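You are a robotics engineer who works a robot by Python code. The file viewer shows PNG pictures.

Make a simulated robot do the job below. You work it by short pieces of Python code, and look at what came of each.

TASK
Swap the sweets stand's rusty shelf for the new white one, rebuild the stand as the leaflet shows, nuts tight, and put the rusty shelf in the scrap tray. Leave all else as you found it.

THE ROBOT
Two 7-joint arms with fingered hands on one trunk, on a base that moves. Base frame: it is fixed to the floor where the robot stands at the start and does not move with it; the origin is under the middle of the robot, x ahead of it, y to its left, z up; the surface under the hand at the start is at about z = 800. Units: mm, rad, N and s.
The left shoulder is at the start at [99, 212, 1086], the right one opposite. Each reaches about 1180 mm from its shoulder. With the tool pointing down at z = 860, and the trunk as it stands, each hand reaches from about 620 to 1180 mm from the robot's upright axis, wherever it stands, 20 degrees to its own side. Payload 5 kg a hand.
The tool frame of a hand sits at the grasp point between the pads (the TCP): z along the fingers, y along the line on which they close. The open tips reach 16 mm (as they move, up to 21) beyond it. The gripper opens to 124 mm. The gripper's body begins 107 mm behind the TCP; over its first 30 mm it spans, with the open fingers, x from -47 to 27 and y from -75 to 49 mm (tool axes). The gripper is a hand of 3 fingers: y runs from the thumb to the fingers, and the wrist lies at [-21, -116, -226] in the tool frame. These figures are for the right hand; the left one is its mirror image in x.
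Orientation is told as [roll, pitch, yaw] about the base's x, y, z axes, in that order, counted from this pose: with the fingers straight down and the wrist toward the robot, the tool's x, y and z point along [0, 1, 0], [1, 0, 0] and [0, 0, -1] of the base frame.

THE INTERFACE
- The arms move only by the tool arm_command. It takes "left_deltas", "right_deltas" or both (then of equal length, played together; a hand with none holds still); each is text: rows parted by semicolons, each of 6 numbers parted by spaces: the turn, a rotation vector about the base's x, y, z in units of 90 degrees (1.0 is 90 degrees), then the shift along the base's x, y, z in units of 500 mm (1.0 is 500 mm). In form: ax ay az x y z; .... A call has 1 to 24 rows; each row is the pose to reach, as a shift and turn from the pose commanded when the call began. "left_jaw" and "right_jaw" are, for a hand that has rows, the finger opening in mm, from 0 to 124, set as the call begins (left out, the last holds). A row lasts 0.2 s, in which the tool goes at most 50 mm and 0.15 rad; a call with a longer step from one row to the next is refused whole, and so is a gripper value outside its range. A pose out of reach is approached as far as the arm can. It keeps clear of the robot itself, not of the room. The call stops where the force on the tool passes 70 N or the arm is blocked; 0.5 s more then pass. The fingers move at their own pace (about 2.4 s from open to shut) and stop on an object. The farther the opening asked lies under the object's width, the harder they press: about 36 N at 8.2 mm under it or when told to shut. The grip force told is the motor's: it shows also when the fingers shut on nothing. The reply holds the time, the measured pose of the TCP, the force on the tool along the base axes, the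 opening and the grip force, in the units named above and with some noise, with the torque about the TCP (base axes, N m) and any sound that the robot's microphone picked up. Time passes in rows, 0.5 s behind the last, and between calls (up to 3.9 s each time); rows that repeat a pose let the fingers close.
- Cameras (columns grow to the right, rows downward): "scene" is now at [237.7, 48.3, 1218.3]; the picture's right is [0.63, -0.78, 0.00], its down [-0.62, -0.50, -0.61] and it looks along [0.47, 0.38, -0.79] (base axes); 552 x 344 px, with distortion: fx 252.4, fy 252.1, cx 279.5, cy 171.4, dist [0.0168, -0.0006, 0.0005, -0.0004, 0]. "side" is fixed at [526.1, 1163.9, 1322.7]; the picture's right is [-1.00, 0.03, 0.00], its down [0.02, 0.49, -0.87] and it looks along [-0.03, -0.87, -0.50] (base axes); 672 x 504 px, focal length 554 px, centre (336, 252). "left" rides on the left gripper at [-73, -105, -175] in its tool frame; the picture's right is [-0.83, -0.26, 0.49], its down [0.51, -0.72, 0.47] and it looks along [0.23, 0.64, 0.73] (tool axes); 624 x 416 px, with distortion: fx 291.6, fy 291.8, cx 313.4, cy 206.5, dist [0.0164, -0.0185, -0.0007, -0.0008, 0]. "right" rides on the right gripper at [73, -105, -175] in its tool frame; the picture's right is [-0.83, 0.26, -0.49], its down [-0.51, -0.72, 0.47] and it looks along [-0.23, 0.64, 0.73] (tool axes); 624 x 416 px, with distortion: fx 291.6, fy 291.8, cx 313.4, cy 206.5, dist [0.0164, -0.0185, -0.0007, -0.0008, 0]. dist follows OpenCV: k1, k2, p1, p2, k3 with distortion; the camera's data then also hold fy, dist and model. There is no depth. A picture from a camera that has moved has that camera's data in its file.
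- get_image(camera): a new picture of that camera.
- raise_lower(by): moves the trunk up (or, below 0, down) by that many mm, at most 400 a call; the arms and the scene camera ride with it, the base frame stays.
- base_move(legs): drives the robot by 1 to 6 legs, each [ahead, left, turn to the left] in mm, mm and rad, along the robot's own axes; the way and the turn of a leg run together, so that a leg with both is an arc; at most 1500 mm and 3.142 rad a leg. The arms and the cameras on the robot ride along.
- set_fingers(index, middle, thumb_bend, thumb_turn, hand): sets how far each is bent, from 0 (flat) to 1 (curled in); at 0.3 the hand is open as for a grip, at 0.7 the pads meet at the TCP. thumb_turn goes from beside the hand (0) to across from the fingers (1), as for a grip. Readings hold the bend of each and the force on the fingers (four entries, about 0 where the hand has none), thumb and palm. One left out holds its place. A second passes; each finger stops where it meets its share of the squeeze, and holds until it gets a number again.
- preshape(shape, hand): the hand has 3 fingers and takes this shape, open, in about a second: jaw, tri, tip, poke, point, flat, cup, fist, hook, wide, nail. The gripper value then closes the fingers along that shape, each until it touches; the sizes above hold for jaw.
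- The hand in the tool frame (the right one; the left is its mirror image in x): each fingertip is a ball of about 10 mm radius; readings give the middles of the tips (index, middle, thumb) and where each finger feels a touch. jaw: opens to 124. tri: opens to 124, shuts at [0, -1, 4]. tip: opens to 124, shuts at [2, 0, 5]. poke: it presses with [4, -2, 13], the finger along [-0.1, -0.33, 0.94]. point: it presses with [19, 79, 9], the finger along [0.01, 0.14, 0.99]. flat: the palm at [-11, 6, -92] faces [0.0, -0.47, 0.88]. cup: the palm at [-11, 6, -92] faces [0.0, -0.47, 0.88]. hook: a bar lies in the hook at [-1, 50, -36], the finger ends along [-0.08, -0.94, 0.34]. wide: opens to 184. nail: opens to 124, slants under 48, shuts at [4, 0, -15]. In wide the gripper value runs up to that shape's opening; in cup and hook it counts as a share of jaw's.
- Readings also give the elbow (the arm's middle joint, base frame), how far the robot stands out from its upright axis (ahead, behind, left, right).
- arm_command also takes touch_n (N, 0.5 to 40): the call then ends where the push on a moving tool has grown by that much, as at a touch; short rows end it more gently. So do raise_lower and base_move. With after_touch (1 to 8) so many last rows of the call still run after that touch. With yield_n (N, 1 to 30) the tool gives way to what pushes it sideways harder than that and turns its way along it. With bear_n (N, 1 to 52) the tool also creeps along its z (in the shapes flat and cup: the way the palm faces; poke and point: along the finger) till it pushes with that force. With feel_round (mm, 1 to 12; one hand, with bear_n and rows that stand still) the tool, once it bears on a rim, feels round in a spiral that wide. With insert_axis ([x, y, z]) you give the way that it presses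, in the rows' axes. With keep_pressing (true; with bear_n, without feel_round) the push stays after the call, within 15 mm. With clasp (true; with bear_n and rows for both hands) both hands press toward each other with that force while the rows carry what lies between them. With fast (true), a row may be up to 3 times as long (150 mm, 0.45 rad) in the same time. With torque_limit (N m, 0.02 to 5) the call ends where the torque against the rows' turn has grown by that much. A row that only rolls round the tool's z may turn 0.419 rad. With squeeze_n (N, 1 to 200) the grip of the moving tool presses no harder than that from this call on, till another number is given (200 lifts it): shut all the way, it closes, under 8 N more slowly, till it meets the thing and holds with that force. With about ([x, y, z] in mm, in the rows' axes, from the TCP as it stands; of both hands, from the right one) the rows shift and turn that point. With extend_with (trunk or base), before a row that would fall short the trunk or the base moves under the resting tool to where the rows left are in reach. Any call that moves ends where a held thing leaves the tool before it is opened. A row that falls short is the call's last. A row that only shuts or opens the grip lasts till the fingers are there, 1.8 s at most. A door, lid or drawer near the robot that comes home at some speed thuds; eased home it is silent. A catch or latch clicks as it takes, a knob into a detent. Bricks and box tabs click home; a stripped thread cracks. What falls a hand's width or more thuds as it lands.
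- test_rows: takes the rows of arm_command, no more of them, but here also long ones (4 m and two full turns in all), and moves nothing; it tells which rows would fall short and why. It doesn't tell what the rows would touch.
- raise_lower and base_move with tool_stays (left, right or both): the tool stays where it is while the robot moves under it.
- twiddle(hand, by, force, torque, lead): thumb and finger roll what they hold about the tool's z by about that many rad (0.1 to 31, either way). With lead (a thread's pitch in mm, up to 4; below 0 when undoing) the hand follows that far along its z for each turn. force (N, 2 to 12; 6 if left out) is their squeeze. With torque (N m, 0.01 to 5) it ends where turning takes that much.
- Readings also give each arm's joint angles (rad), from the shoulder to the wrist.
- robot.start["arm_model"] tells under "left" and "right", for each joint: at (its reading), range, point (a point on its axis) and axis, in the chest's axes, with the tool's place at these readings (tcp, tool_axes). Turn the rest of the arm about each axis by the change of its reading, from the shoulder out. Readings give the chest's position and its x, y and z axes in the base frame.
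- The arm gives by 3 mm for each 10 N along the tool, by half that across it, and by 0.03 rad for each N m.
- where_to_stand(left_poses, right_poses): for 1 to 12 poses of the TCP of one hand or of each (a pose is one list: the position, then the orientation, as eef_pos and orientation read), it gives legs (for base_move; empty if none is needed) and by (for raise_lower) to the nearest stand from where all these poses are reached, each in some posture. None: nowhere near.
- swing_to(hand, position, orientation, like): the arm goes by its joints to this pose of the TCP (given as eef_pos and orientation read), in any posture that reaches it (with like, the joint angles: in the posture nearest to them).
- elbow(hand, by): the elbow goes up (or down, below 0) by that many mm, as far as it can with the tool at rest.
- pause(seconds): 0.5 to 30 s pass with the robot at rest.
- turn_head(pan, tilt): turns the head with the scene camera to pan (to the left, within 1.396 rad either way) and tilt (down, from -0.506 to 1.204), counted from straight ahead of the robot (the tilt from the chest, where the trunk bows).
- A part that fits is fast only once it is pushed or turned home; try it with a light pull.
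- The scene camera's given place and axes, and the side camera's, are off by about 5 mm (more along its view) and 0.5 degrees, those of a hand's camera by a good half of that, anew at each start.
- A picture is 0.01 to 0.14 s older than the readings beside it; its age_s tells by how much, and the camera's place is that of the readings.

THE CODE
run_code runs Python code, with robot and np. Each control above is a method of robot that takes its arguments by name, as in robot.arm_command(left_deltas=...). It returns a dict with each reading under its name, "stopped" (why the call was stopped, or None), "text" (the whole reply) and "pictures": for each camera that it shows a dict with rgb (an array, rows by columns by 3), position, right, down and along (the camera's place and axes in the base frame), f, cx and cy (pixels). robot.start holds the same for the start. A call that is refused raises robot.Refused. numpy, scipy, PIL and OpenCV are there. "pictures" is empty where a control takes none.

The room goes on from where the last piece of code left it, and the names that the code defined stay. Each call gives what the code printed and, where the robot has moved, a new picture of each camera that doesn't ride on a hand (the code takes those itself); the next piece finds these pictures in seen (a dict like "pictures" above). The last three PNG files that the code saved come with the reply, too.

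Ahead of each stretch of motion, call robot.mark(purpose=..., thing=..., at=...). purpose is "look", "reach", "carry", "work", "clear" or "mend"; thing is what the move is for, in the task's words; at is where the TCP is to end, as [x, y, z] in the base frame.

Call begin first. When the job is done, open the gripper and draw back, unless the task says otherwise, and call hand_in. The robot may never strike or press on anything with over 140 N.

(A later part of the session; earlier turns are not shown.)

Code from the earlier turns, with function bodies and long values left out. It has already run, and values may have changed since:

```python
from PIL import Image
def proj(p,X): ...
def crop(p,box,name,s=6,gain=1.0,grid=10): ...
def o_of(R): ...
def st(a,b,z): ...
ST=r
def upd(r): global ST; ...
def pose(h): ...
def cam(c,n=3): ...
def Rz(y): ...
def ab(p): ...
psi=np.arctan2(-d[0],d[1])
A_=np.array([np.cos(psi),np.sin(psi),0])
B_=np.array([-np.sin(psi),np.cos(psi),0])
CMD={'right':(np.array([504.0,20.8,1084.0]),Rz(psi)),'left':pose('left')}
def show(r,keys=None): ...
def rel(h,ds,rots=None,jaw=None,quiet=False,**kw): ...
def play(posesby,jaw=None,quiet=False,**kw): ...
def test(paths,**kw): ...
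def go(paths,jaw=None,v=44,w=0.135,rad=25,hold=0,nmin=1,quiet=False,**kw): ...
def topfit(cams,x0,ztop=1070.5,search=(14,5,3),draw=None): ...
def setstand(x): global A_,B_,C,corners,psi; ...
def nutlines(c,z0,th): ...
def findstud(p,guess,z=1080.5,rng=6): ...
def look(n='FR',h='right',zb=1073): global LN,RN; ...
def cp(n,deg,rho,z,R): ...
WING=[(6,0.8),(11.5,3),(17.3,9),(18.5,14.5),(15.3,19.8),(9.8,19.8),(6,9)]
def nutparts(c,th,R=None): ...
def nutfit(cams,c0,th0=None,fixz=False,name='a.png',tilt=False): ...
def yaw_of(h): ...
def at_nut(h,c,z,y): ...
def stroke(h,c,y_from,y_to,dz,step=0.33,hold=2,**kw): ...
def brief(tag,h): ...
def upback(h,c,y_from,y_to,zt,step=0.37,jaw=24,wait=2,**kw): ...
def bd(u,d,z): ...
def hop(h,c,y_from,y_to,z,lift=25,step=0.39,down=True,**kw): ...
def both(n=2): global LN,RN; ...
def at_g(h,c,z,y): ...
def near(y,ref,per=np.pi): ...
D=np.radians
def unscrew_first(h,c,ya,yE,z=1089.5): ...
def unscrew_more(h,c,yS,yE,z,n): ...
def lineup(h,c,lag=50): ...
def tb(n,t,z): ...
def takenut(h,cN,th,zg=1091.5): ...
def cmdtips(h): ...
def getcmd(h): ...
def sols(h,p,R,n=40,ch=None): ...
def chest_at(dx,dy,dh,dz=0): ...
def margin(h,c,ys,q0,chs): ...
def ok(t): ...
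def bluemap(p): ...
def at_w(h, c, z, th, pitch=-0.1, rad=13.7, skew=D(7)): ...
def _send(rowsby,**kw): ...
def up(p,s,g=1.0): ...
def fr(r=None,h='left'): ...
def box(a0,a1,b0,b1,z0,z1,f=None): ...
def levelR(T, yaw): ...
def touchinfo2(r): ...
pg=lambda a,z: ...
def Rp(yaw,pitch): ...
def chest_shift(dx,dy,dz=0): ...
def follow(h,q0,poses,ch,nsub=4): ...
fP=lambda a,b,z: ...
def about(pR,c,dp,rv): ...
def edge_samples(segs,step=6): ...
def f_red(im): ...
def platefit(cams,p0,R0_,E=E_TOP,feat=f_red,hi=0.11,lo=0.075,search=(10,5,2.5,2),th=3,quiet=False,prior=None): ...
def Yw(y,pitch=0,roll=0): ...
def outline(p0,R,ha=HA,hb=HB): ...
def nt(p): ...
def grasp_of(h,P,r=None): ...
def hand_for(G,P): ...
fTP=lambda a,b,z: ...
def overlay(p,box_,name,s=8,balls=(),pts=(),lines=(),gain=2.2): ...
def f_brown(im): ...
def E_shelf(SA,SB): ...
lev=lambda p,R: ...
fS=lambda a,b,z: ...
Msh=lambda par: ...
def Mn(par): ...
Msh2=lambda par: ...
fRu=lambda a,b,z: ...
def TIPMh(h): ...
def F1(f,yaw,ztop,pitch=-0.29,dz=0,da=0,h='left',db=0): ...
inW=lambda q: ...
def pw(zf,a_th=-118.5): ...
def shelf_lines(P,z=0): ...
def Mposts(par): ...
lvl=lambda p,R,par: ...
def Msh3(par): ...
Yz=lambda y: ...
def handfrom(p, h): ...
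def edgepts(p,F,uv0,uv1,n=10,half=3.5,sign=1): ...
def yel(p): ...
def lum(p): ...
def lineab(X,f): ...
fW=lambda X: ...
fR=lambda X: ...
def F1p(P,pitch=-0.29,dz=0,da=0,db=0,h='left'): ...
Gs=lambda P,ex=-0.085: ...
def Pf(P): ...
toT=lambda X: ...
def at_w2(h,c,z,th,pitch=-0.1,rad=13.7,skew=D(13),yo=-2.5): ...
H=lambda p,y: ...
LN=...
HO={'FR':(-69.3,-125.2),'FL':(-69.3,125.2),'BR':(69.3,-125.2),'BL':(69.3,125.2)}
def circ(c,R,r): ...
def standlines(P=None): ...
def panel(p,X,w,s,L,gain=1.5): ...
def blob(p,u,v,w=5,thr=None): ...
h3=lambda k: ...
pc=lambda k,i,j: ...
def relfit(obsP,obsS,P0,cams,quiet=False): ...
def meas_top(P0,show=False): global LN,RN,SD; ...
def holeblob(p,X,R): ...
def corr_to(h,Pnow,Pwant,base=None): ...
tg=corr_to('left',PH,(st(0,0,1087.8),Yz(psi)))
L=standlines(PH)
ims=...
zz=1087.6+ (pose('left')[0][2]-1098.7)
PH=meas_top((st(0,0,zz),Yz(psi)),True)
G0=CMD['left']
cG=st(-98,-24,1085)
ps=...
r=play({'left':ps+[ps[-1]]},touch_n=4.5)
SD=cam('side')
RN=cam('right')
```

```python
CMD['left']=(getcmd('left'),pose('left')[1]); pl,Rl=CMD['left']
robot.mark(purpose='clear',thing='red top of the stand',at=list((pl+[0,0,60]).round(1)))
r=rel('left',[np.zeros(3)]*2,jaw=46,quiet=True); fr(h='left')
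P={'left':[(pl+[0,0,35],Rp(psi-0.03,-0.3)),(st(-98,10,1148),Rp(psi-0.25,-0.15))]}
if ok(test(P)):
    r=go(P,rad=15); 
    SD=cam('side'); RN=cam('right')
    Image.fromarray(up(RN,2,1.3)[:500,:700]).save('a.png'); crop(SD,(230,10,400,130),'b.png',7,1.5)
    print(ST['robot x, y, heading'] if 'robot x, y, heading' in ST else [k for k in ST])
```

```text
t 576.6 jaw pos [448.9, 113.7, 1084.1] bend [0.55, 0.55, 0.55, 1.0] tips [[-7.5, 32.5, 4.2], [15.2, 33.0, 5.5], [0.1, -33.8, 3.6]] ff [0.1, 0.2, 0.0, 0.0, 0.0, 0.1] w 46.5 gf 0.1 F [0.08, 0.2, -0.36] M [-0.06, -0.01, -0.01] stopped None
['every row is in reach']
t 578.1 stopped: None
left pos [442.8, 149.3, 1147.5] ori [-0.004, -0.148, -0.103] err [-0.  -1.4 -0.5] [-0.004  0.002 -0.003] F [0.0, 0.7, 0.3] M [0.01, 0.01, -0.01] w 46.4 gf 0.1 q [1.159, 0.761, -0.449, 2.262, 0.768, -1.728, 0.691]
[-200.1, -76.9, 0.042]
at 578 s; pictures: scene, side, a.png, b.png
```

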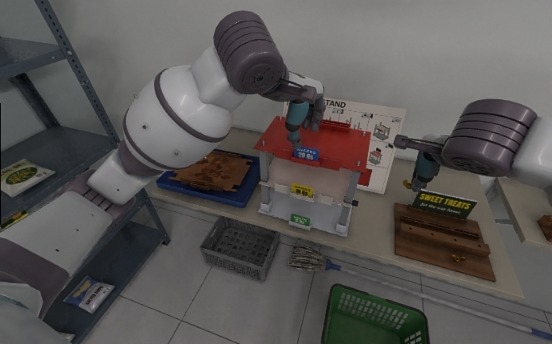

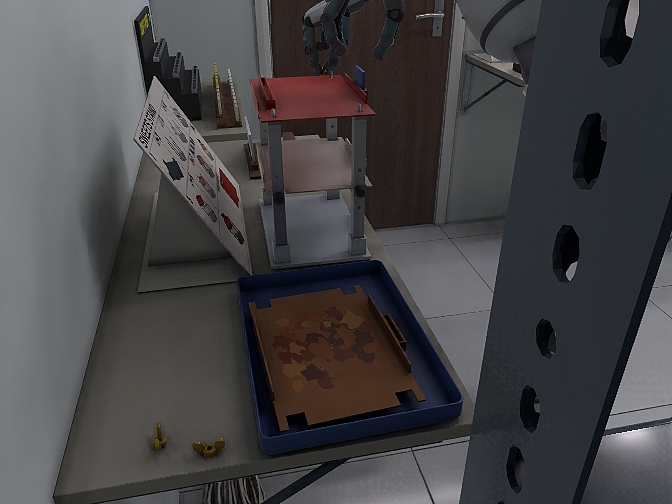

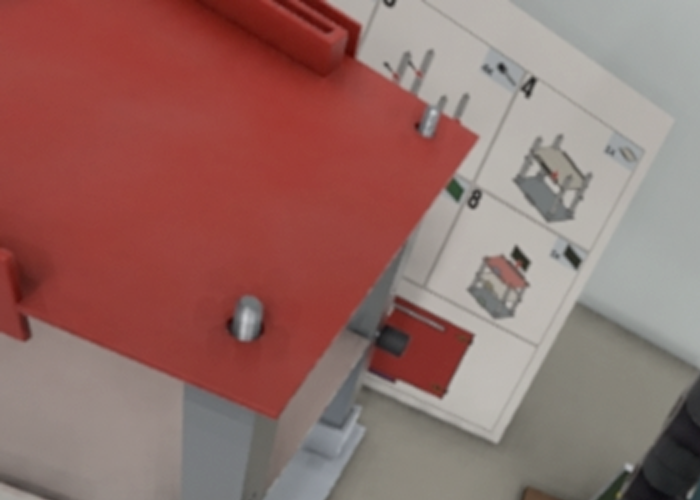

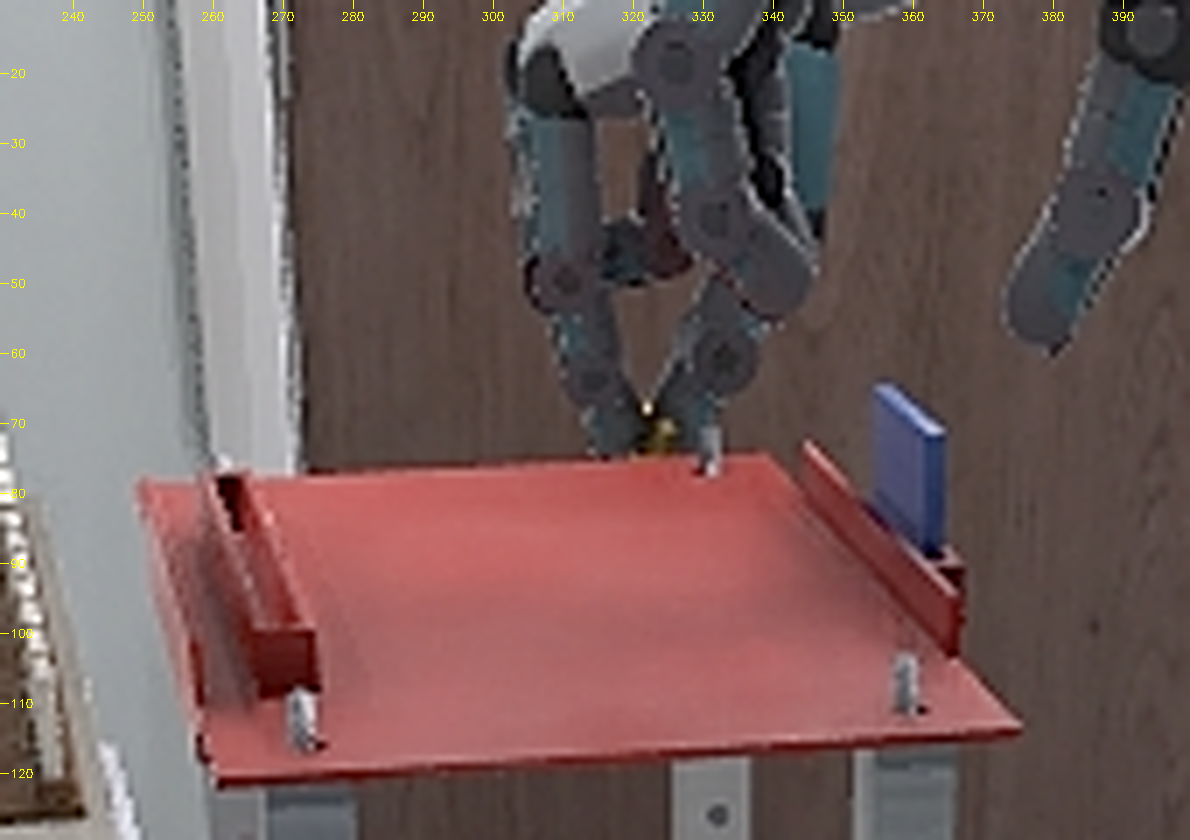

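```python
RN=cam('right',4); RNFR=RN
pr,Rr=pose('right'); c0=pr+Rr@np.array([15.5,0.5,19.0])
cN,thN=nutfit([RN],c0,o_of(Rr)[2]+np.pi/2+D(5),fixz=True,name='a.png'); print('in tool',(Rr.T@(cN-pr)).round(1),np.degrees(thN-o_of(Rr)[2]-np.pi/2))
robot.mark(purpose='carry',thing='wing nut',at=list(st(-69.3,-140,1110).round(1)))
r=upd(robot.base_move(legs=[[110.6,1.0,0.006]],tool_stays='right'))
for h in CMD: CMD[h]=(getcmd(h),pose(h)[1])
show(r); print(ST['robot x, y, heading'],ab(pose('left')[0]),ab(pose('right')[0]))
```

```text
nut [ 504.7 -102.1 1040.8] ab [ -74.5 -249.2 1040.8] wing deg rel stand 100.6 score -1.89 
in tool [16.2 -1.9 18.8] 16.42778541669166
t 581.1 stopped: None
left pos [550.3, 157.9, 1147.6] ori [-0.003, -0.149, -0.098] err [-1.4  0.7 -0.2] [0. 0. 0.] F [-0.2, 0.4, 0.5] M [0.0, 0.0, -0.01] w 46.4 gf 0.1 q [1.168, 0.768, -0.457, 2.264, 0.771, -1.723, 0.698]
right pos [505.2, -118.2, 1060.6] ori [0.0, -0.098, 0.044] err [-0.1  0.6  0.9] [0. 0. 0.] F [0.6, -0.5, -0.2] M [-0.02, -0.04, 0.0] w 0.1 gf 11.9 q [1.902, 0.819, -1.592, 2.363, 0.77, -1.546, 1.566]
[-88.8, -70.2, 0.05] [   9.4    1.1 1147.6] [ -76.3 -265.2 1060.6]
at 581 s; pictures: scene, side, a.png
```

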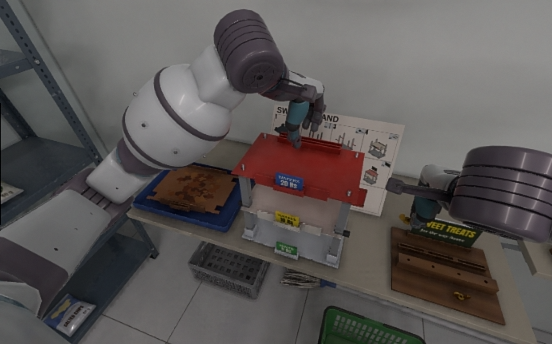

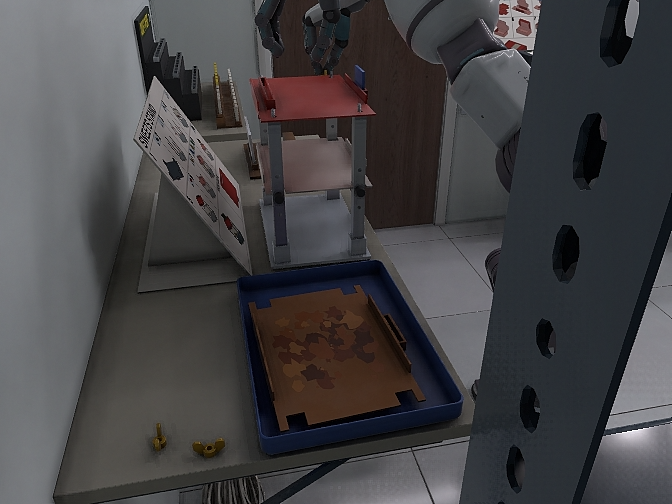

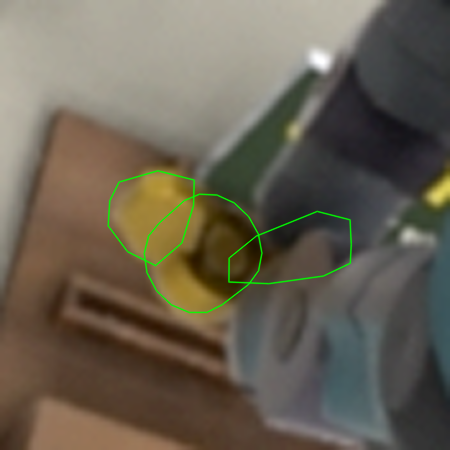

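```python
sFR=st(-69.3,-125.2,0)
GN=np.array([15.7,-0.5,19.0])   # nut's bottom centre in the tool, first guess
Rn=Rp(psi,-0.1); hv=sFR+[0,0,1092]-Rn@GN
RLp=Rz(psi-1.2)
P={'right':[(st(-72,-215,1118),Rn),(hv+[0,-12,6],Rn),(hv,Rn)],'left':[(st(3,50,1140),Rp(psi-0.85,-0.05)),(st(0,72,1115),RLp),(st(0,72,1095),RLp)]}
if ok(test(P)):
    robot.mark(purpose='carry',thing='wing nut',at=list((hv-[0,0,17.7]).round(1)))
    r=go(P,jaw={'left':80},v=30,hold=1,rad=15)
    both(4); SD=cam('side',4); SC=cam('scene',4)
    Image.fromarray(up(LN,2,1.3)).save('a.png'); crop(RN,(250,230,350,330),'b.png',10,1.8); crop(SD,(290,20,380,110),'c.png',10,1.5)
```

```text
['every row is in reach']
t 583.6 stopped: None
left pos [529.4, 227.0, 1095.8] ori [-0.002, 0.003, -1.052] err [-1.1  0.4  0.8] [ 0.002  0.003 -0.001] F [1.2, 0.1, 0.2] M [-0.02, -0.02, -0.02] w 77.6 gf 0.0 q [1.08, 0.894, -0.346, 1.967, 1.491, -1.573, -0.372]
right pos [494.0, 7.6, 1112.8] ori [-0.004, -0.098, 0.148] err [1.7 2.1 1.8] [-0.004  0.001 -0.002] F [0.2, 0.3, -0.6] M [0.0, -0.01, 0.03] w 0.1 gf 12.0 q [1.981, 0.538, -1.536, 2.264, 0.883, -1.628, 1.595]
at 584 s; pictures: scene, side, a.png, b.png, c.png
```

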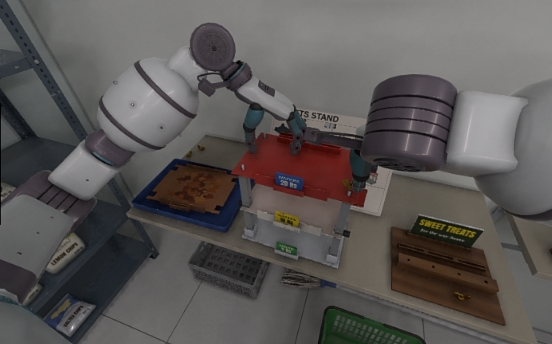

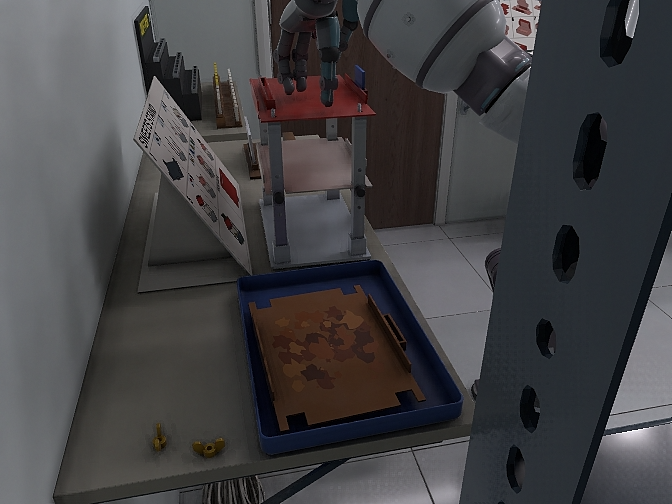

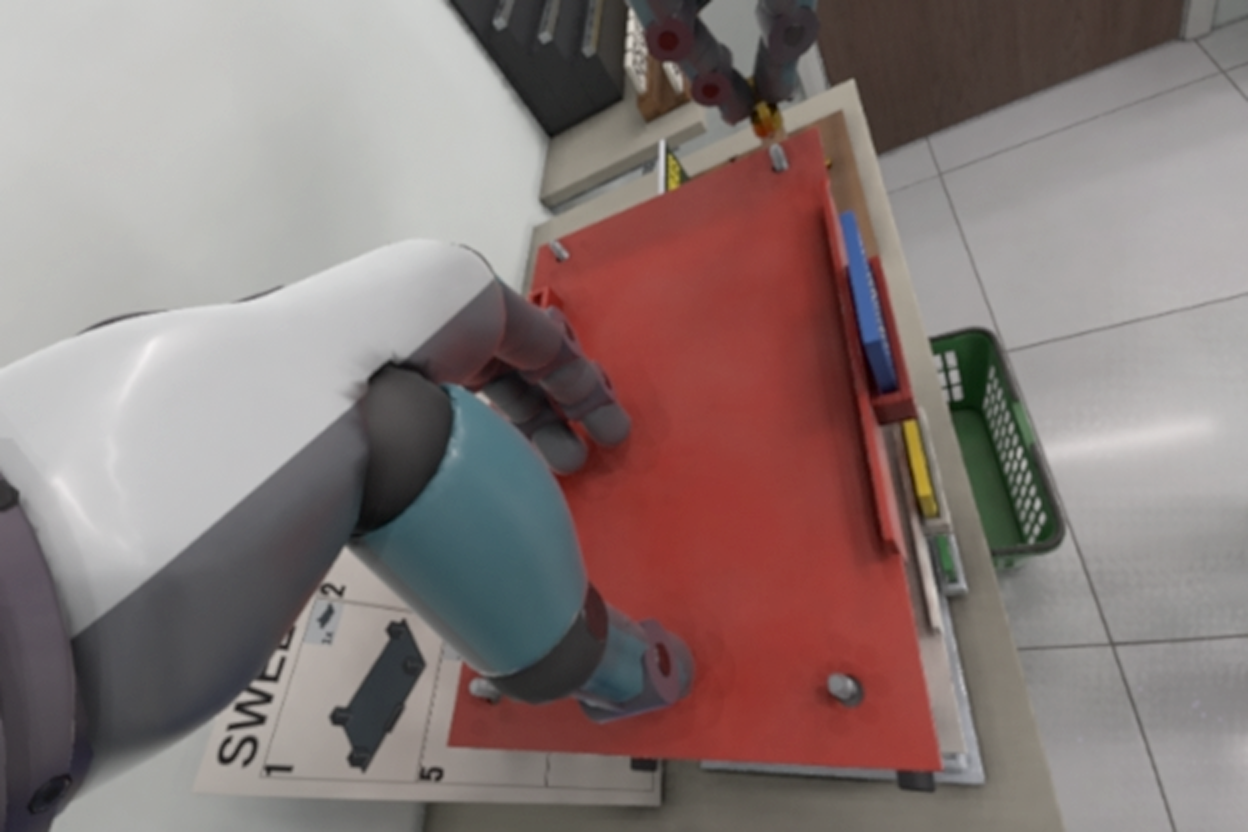

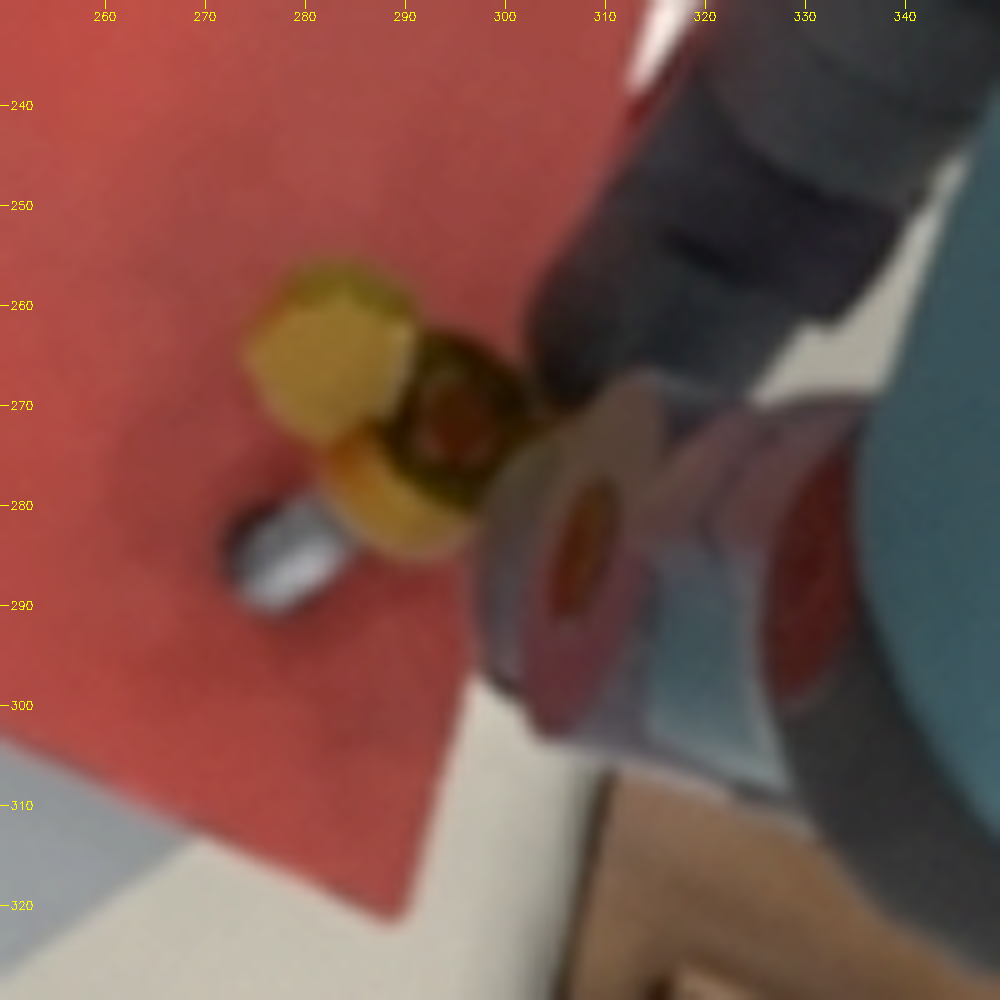

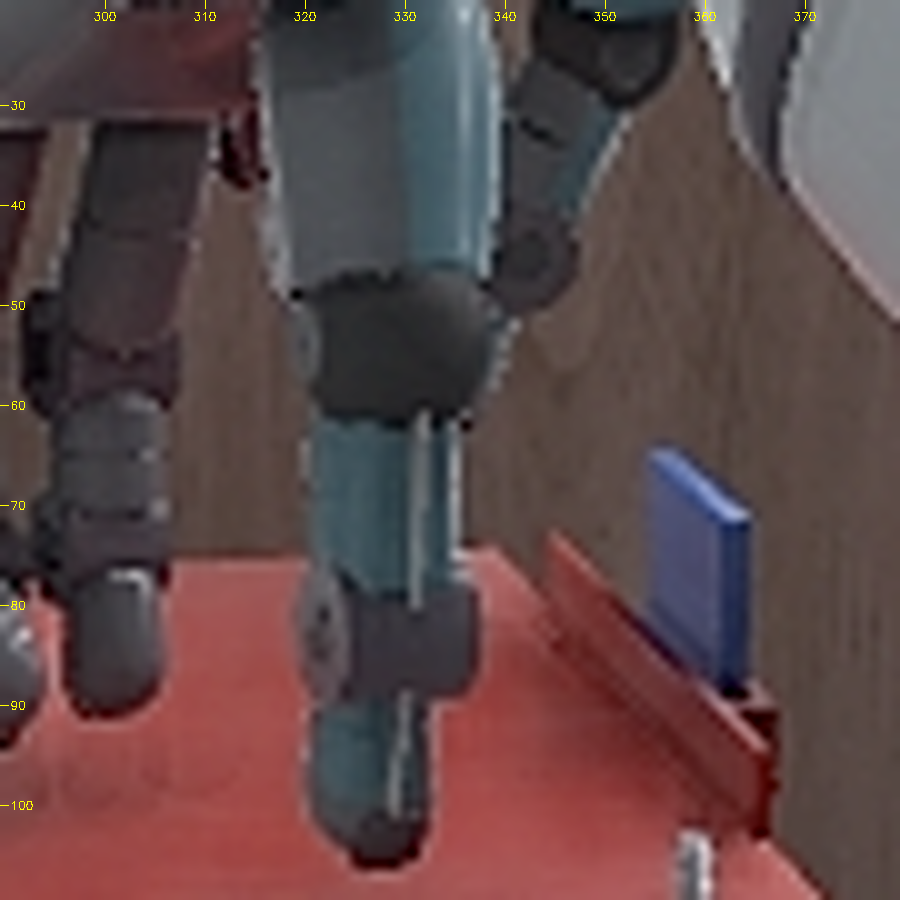

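```python
robot.mark(purpose='work',thing='top of the stand, held steady',at=list(st(0,72,1087).round(1)))
r=rel('left',[[0,0,-4],[0,0,-7]]+[[0,0,-7]]*4,bear_n=20,keep_pressing=True,quiet=True); fr(h='left')
CMD['left']=(getcmd('left'),CMD['left'][1])
both(5); SC=cam('scene',5)
def nutlines(c,R): 
    L=[circ(c,R,7.5),circ(c+R[:,2]*8,R,7.5),circ(c+R[:,2]*8,R,3.3)]
    for s in (1,-1):
        for y in (-1.9,1.9): L.append([c+R@np.array([s*r_,y,z]) for r_,z in list(WING)+[WING[0]]])
    return L
def studlines(s): return [circ(np.r_[s[:2],1070.5],np.eye(3),3),circ(np.r_[s[:2],1080],np.eye(3),3),[np.r_[s[:2],1070.5],np.r_[s[:2],1083]]]
pr,Rr=pose('right'); cN=pr+Rr@GN; RNut=Yz(psi+np.pi/2+D(8))
L=nutlines(cN,RNut)+studlines(sFR)
ims=[panel(LN,sFR+[0,0,1090],25,12,L),panel(RN,sFR+[0,0,1092],30,10,L,1.9),panel(SC,sFR+[0,0,1090],15,20,L,1.9)]
Image.fromarray(np.hstack(ims[:2])).save('a.png'); Image.fromarray(ims[2]).save('b.png'); print(WING)
```

```text
t 585.2 jaw pos [529.1, 226.1, 1086.3] bend [0.44, 0.44, 0.45, 0.99] tips [[-8.3, 50.2, 4.8], [15.5, 48.9, 4.6], [0.2, -50.3, 3.1]] ff [6.7, 5.6, 0.0, 0.0, 7.6, 0.0] w 80.0 gf 0.0 F [0.6, 0.13, 21.3] M [-0.17, -0.05, -0.09] stopped None
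left_touch [[-13.4, 54.6, 14.9], [10.6, 48.7, 16.4], [-4.9, -55.9, 14.2]]
[(6, 0.8), (11.5, 3), (17.3, 9), (18.5, 14.5), (15.3, 19.8), (9.8, 19.8), (6, 9)]
at 585 s; pictures: scene, side, tmp.png, a.png, b.png
```

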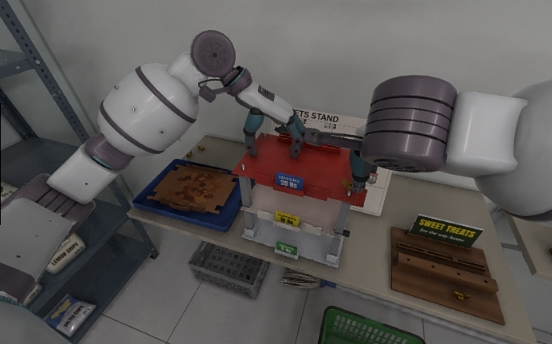

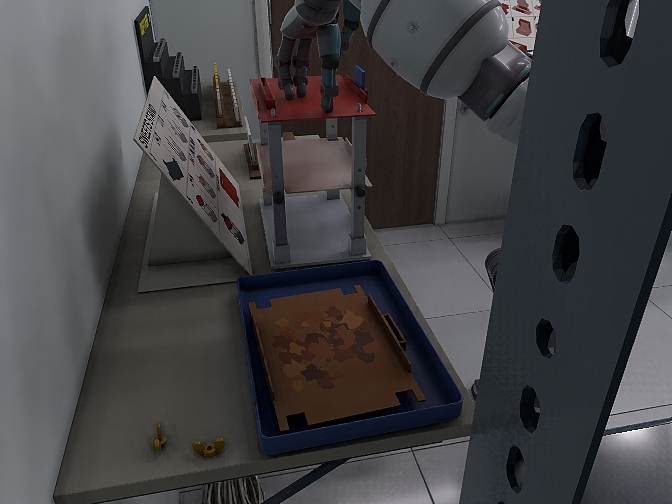

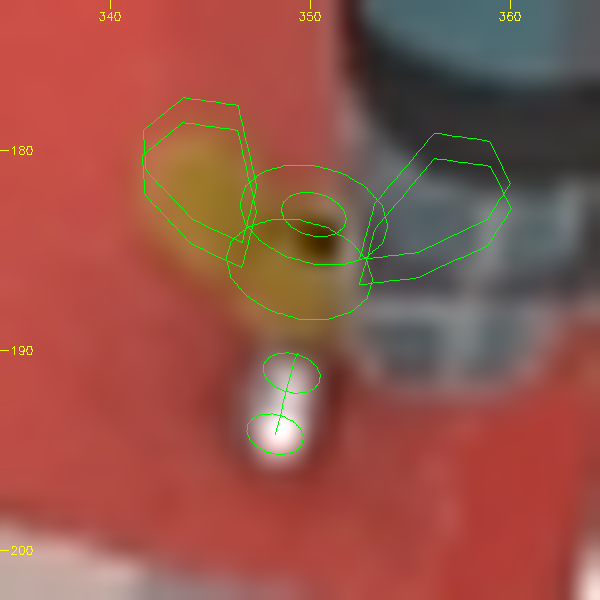

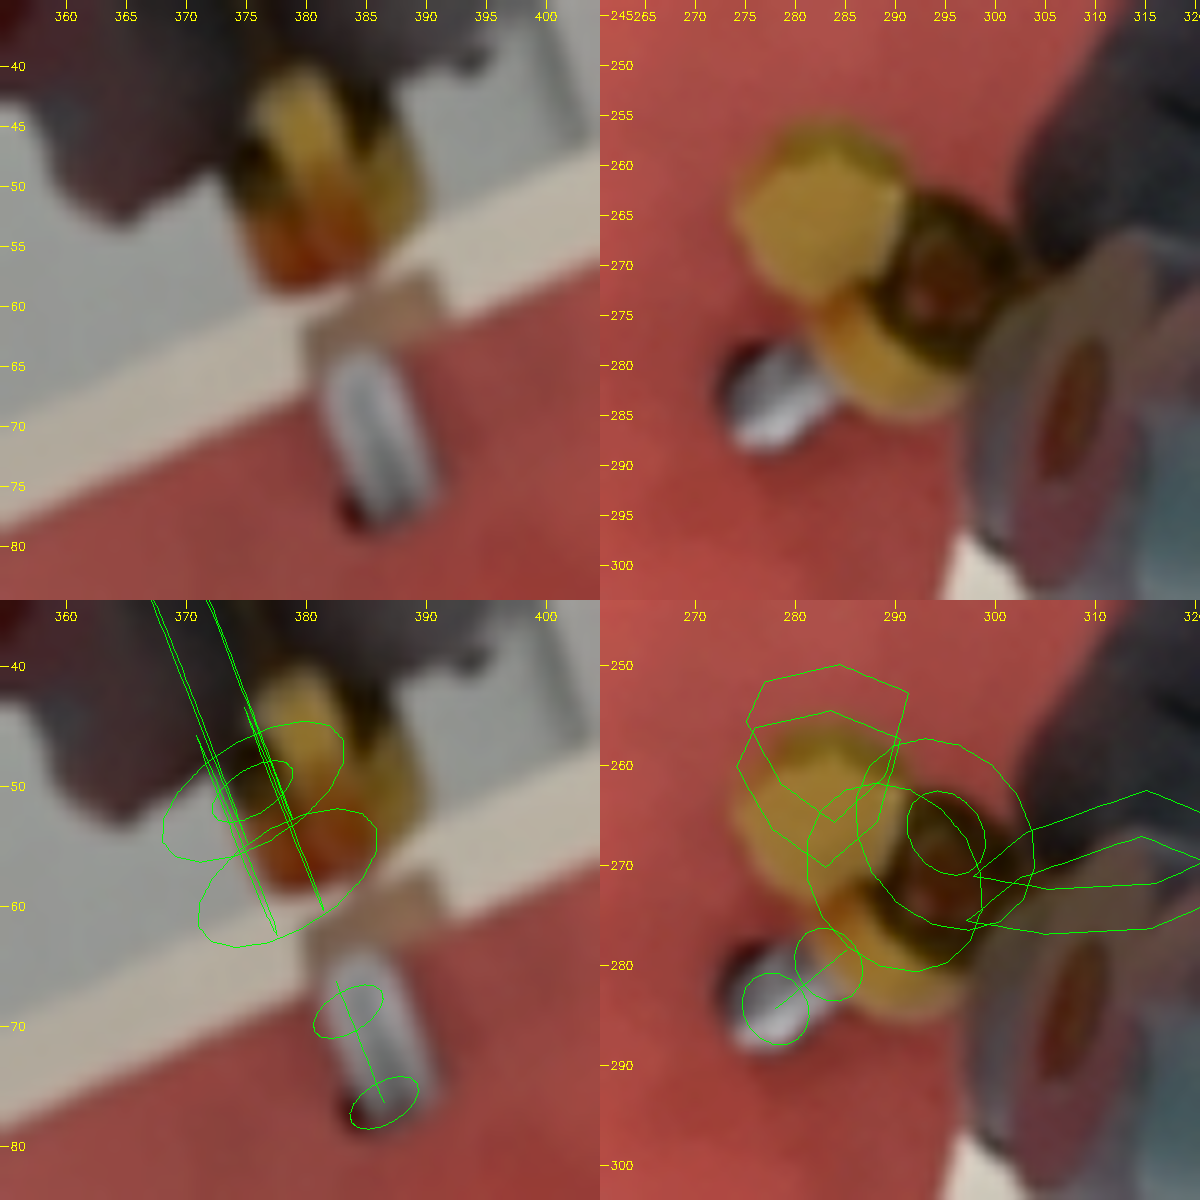

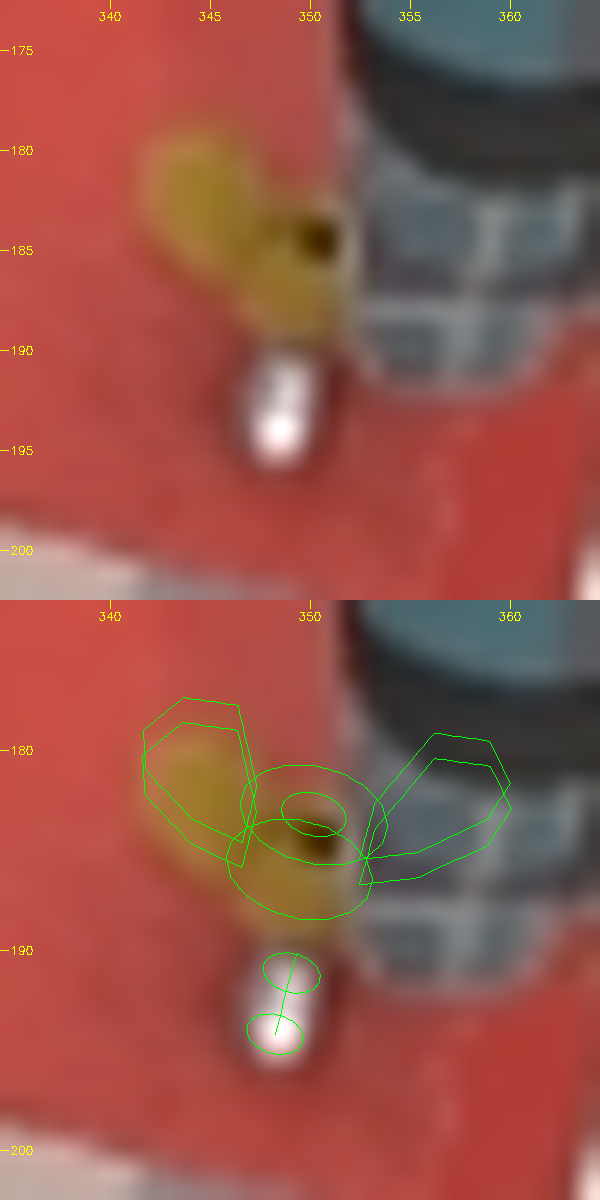

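```python
def solve_off(X,obs):
    A=[];b=[]
    for p,d,sg in obs:
        J=np.array([(proj(p,X+e)[0]-proj(p,X)[0]) for e in np.eye(3)]).T; A.append(J/sg); b.append(np.array(d)/sg)
    A=np.vstack(A); b=np.concatenate(b); x=np.linalg.lstsq(A,b,rcond=None)[0]
    print('off',x.round(1),'sd',np.sqrt(np.diag(np.linalg.inv(A.T@A))).round(2),'res',(A@x-b).round(1)); return x
d=solve_off(cN+[0,0,4],[(LN,(3.0,-2.5),.7),(RN,(1.0,4.9),.7),(SC,(0.2,1.1),.5)])
cN2=cN+d; print('nut vs stud',ab(cN2)-[-69.3,-125.2,0], 'in tool',(Rr.T@(cN2-pr)).round(1))
print(pr,CMD['right'][0], RN['raw']['position'],pr+Rr@np.array([73,-105,-175]))
```

```text
off [-2.9 -2.1  0. ] sd [0.57 0.52 0.7 ] res [ 0.3 -0.1 -0.3 -0.4  0.8  0.2]
nut vs stud [  -3.     0.3 1094.7] in tool [14.  -3.7 18.7]
[ 492.2    7.6 1113.7] [ 492.26048388    5.5463066  1110.95499585] [ 360.3   62.4 1276.3] [ 360.78509437   62.167911   1277.19760141]
at 585 s; pictures: none, as the robot has not moved
```

```python
GN=Rr.T@(cN2-pr)
hvz=lambda z:(sFR+[0,0,z]-Rn@GN,Rn)
robot.mark(purpose='carry',thing='wing nut',at=list(hvz(1074.3)[0].round(1)))
r=play({'right':[hvz(z) for z in (1090,1087,1085.5,1085.5)]},touch_n=3); 
both(5); SC=cam('scene',5)
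pr,Rr=pose('right'); cN=pr+Rr@GN; print(ab(cN)-[-69.3,-125.2,0])
L=nutlines(cN,RNut)+studlines(sFR)
ims=[panel(LN,sFR+[0,0,1085],20,15,L),panel(RN,sFR+[0,0,1088],25,12,L,1.9),panel(SC,sFR+[0,0,1085],12,25,L,1.9)]
Image.fromarray(np.hstack(ims)).save('a.png')
```

```text
t 587.1 stopped: None
right pos [494.2, 9.2, 1104.3] ori [-0.002, -0.1, 0.148] err [-1.   1.5 -0.2] [-0.002 -0.    -0.002] F [0.2, 0.2, -0.1] M [-0.01, 0.01, -0.01] w 0.1 gf 11.9 q [1.969, 0.532, -1.543, 2.255, 0.866, -1.621, 1.593]
[  -0.7    1.6 1085.3]
at 587 s; pictures: scene, side, tmp.png, a.png
```

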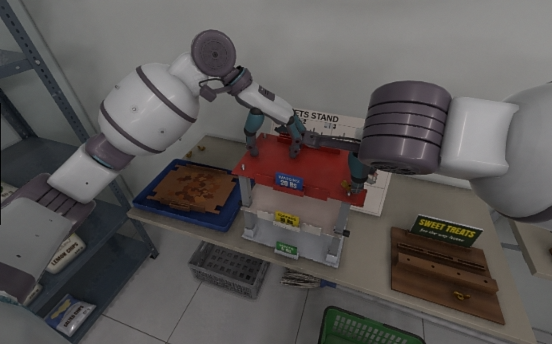

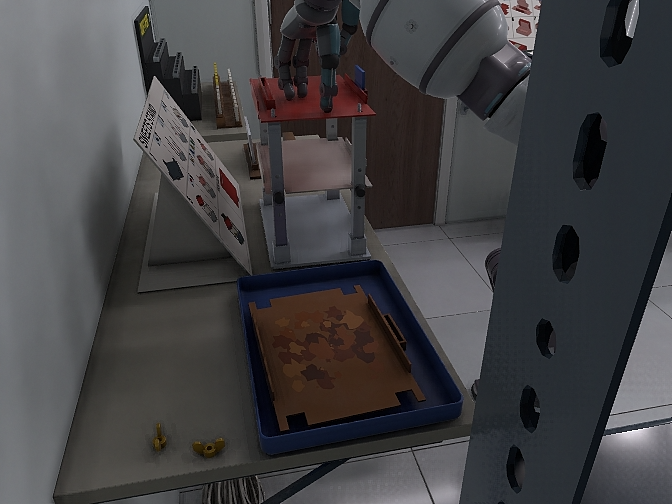

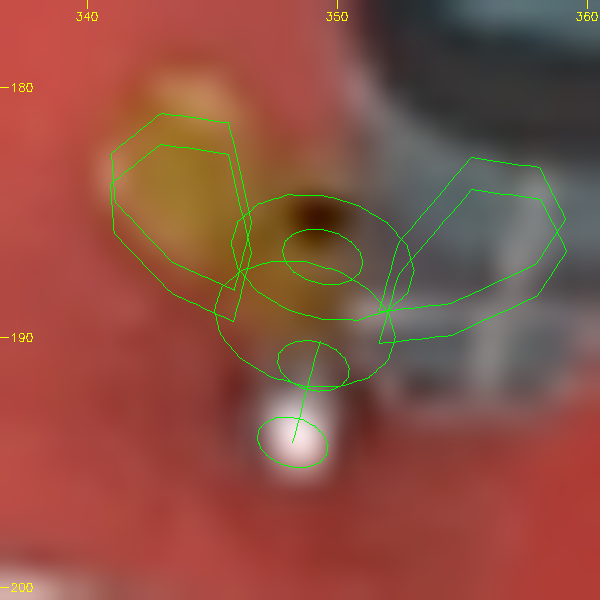

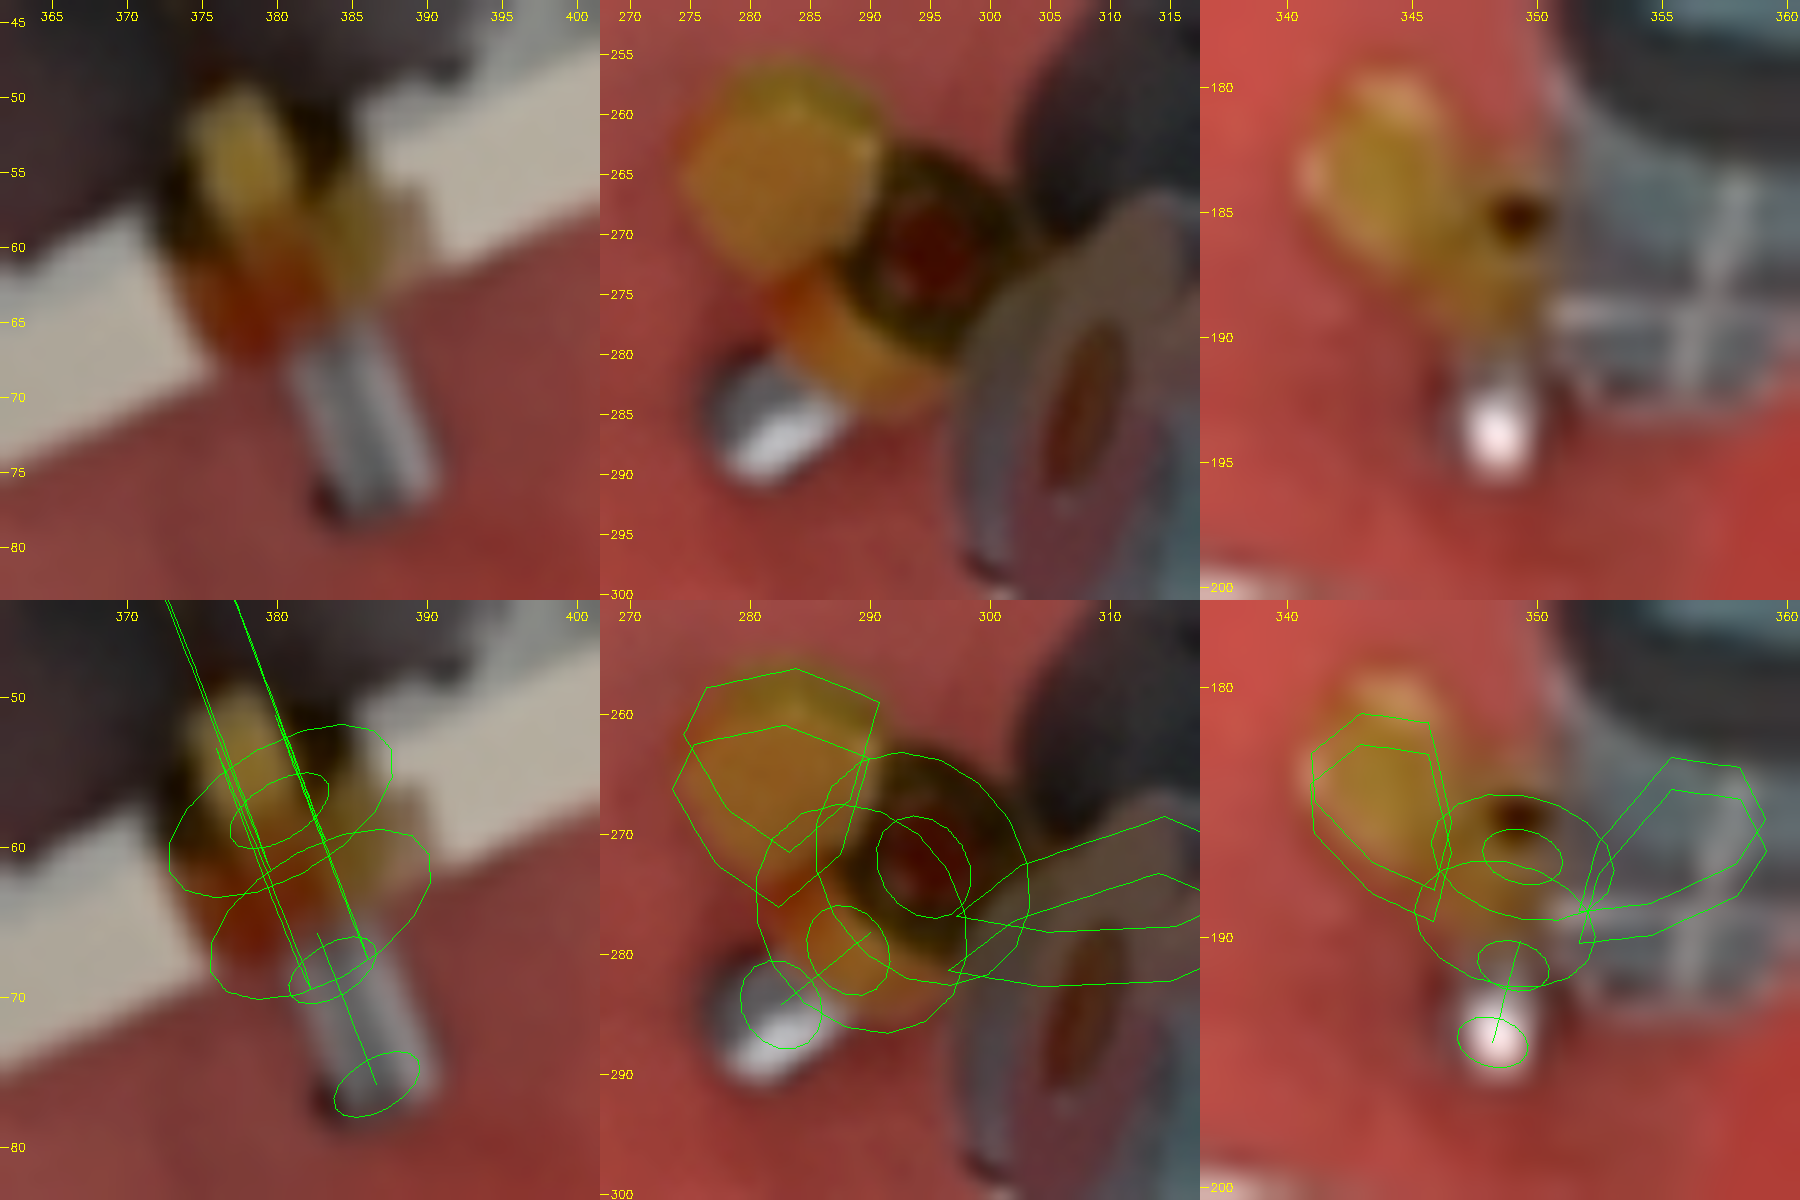

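```python
d=solve_off(cN+[0,0,4],[(LN,(-2.2,-1.0),.7),(RN,(1.5,-2.8),.7),(SC,(-0.4,-1.6),.5)])
e=cN+d-sFR; print('nut vs stud',e.round(1))
p0=CMD['right'][0]; c_=np.r_[-e[:2],0]; dz=1074.3-e[2]
ps=[(p0+c_*f+[0,0,z],Rn) for f,z in ((.7,-.3),(1,-1),(1,-2.5),(1,-4.5),(1,-7),(1,-9.5),(1,dz),(1,dz-1.5))]
r=play({'right':ps},touch_n=2.5); fr(h='right'); print(touchinfo2(r))
both(4)
pr,Rr=pose('right'); cN=pr+Rr@GN; print(ab(cN)-[-69.3,-125.2,0])
L=nutlines(np.r_[sFR[:2],1074.3],RNut)+studlines(sFR)
ims=[panel(LN,sFR+[0,0,1085],20,15,L),panel(RN,sFR+[0,0,1085],25,12,L,1.9)]
Image.fromarray(np.hstack(ims)).save('a.png')
```

```text
off [1.2 0.9 2.5] sd [0.58 0.53 0.74] res [ 0.2 -0.2 -0.4 -0.5  0.8  0.6]
nut vs stud [   0.2    2.4 1087.8]
t 589.3 stopped: stopped in row 8 (right hand): the force on the tool changed by as much as was asked; the commanded pose now lies on the row's line, as far along as the tool got
right pos [493.6, 7.2, 1093.1] ori [-0.002, -0.1, 0.148] err [ 0.  -0.   0.4] [0. 0. 0.] F [0.3, -0.2, 1.5] M [-0.02, 0.02, 0.02] w 0.1 gf 12.3 q [1.948, 0.539, -1.553, 2.262, 0.838, -1.616, 1.597]
t 589.3 tip pos [493.6, 7.2, 1093.1] bend [0.68, 1.0, 0.7, 1.0] tips [[3.2, 8.1, 6.4], [-12.4, -2.4, -70.6], [1.2, -9.8, 2.7]] ff [10.8, 0.1, 0.0, 0.1, 10.8, 0.0] w 0.1 gf 12.3 F [0.3, -0.2, 1.5] M [-0.02, 0.02, 0.02] stopped stopped in row 8 (right hand): the force on the tool changed by as much as was asked; the commanded pose now lies on the row's line, as far along as the tool got
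right_touch [[2.2, 0.3, 5.1], None, [2.3, -3.3, 3.4]]
["right joints allow a turn about the tool's z of: [1.396, -4.363]", "stopped in row 8 (right hand): the force on the tool changed by as much as was asked; the commanded pose now lies on the row's line, as far along as the tool got"]
[  -1.6   -0.3 1074.1]
at 589 s; pictures: scene, side, tmp.png, a.png
```

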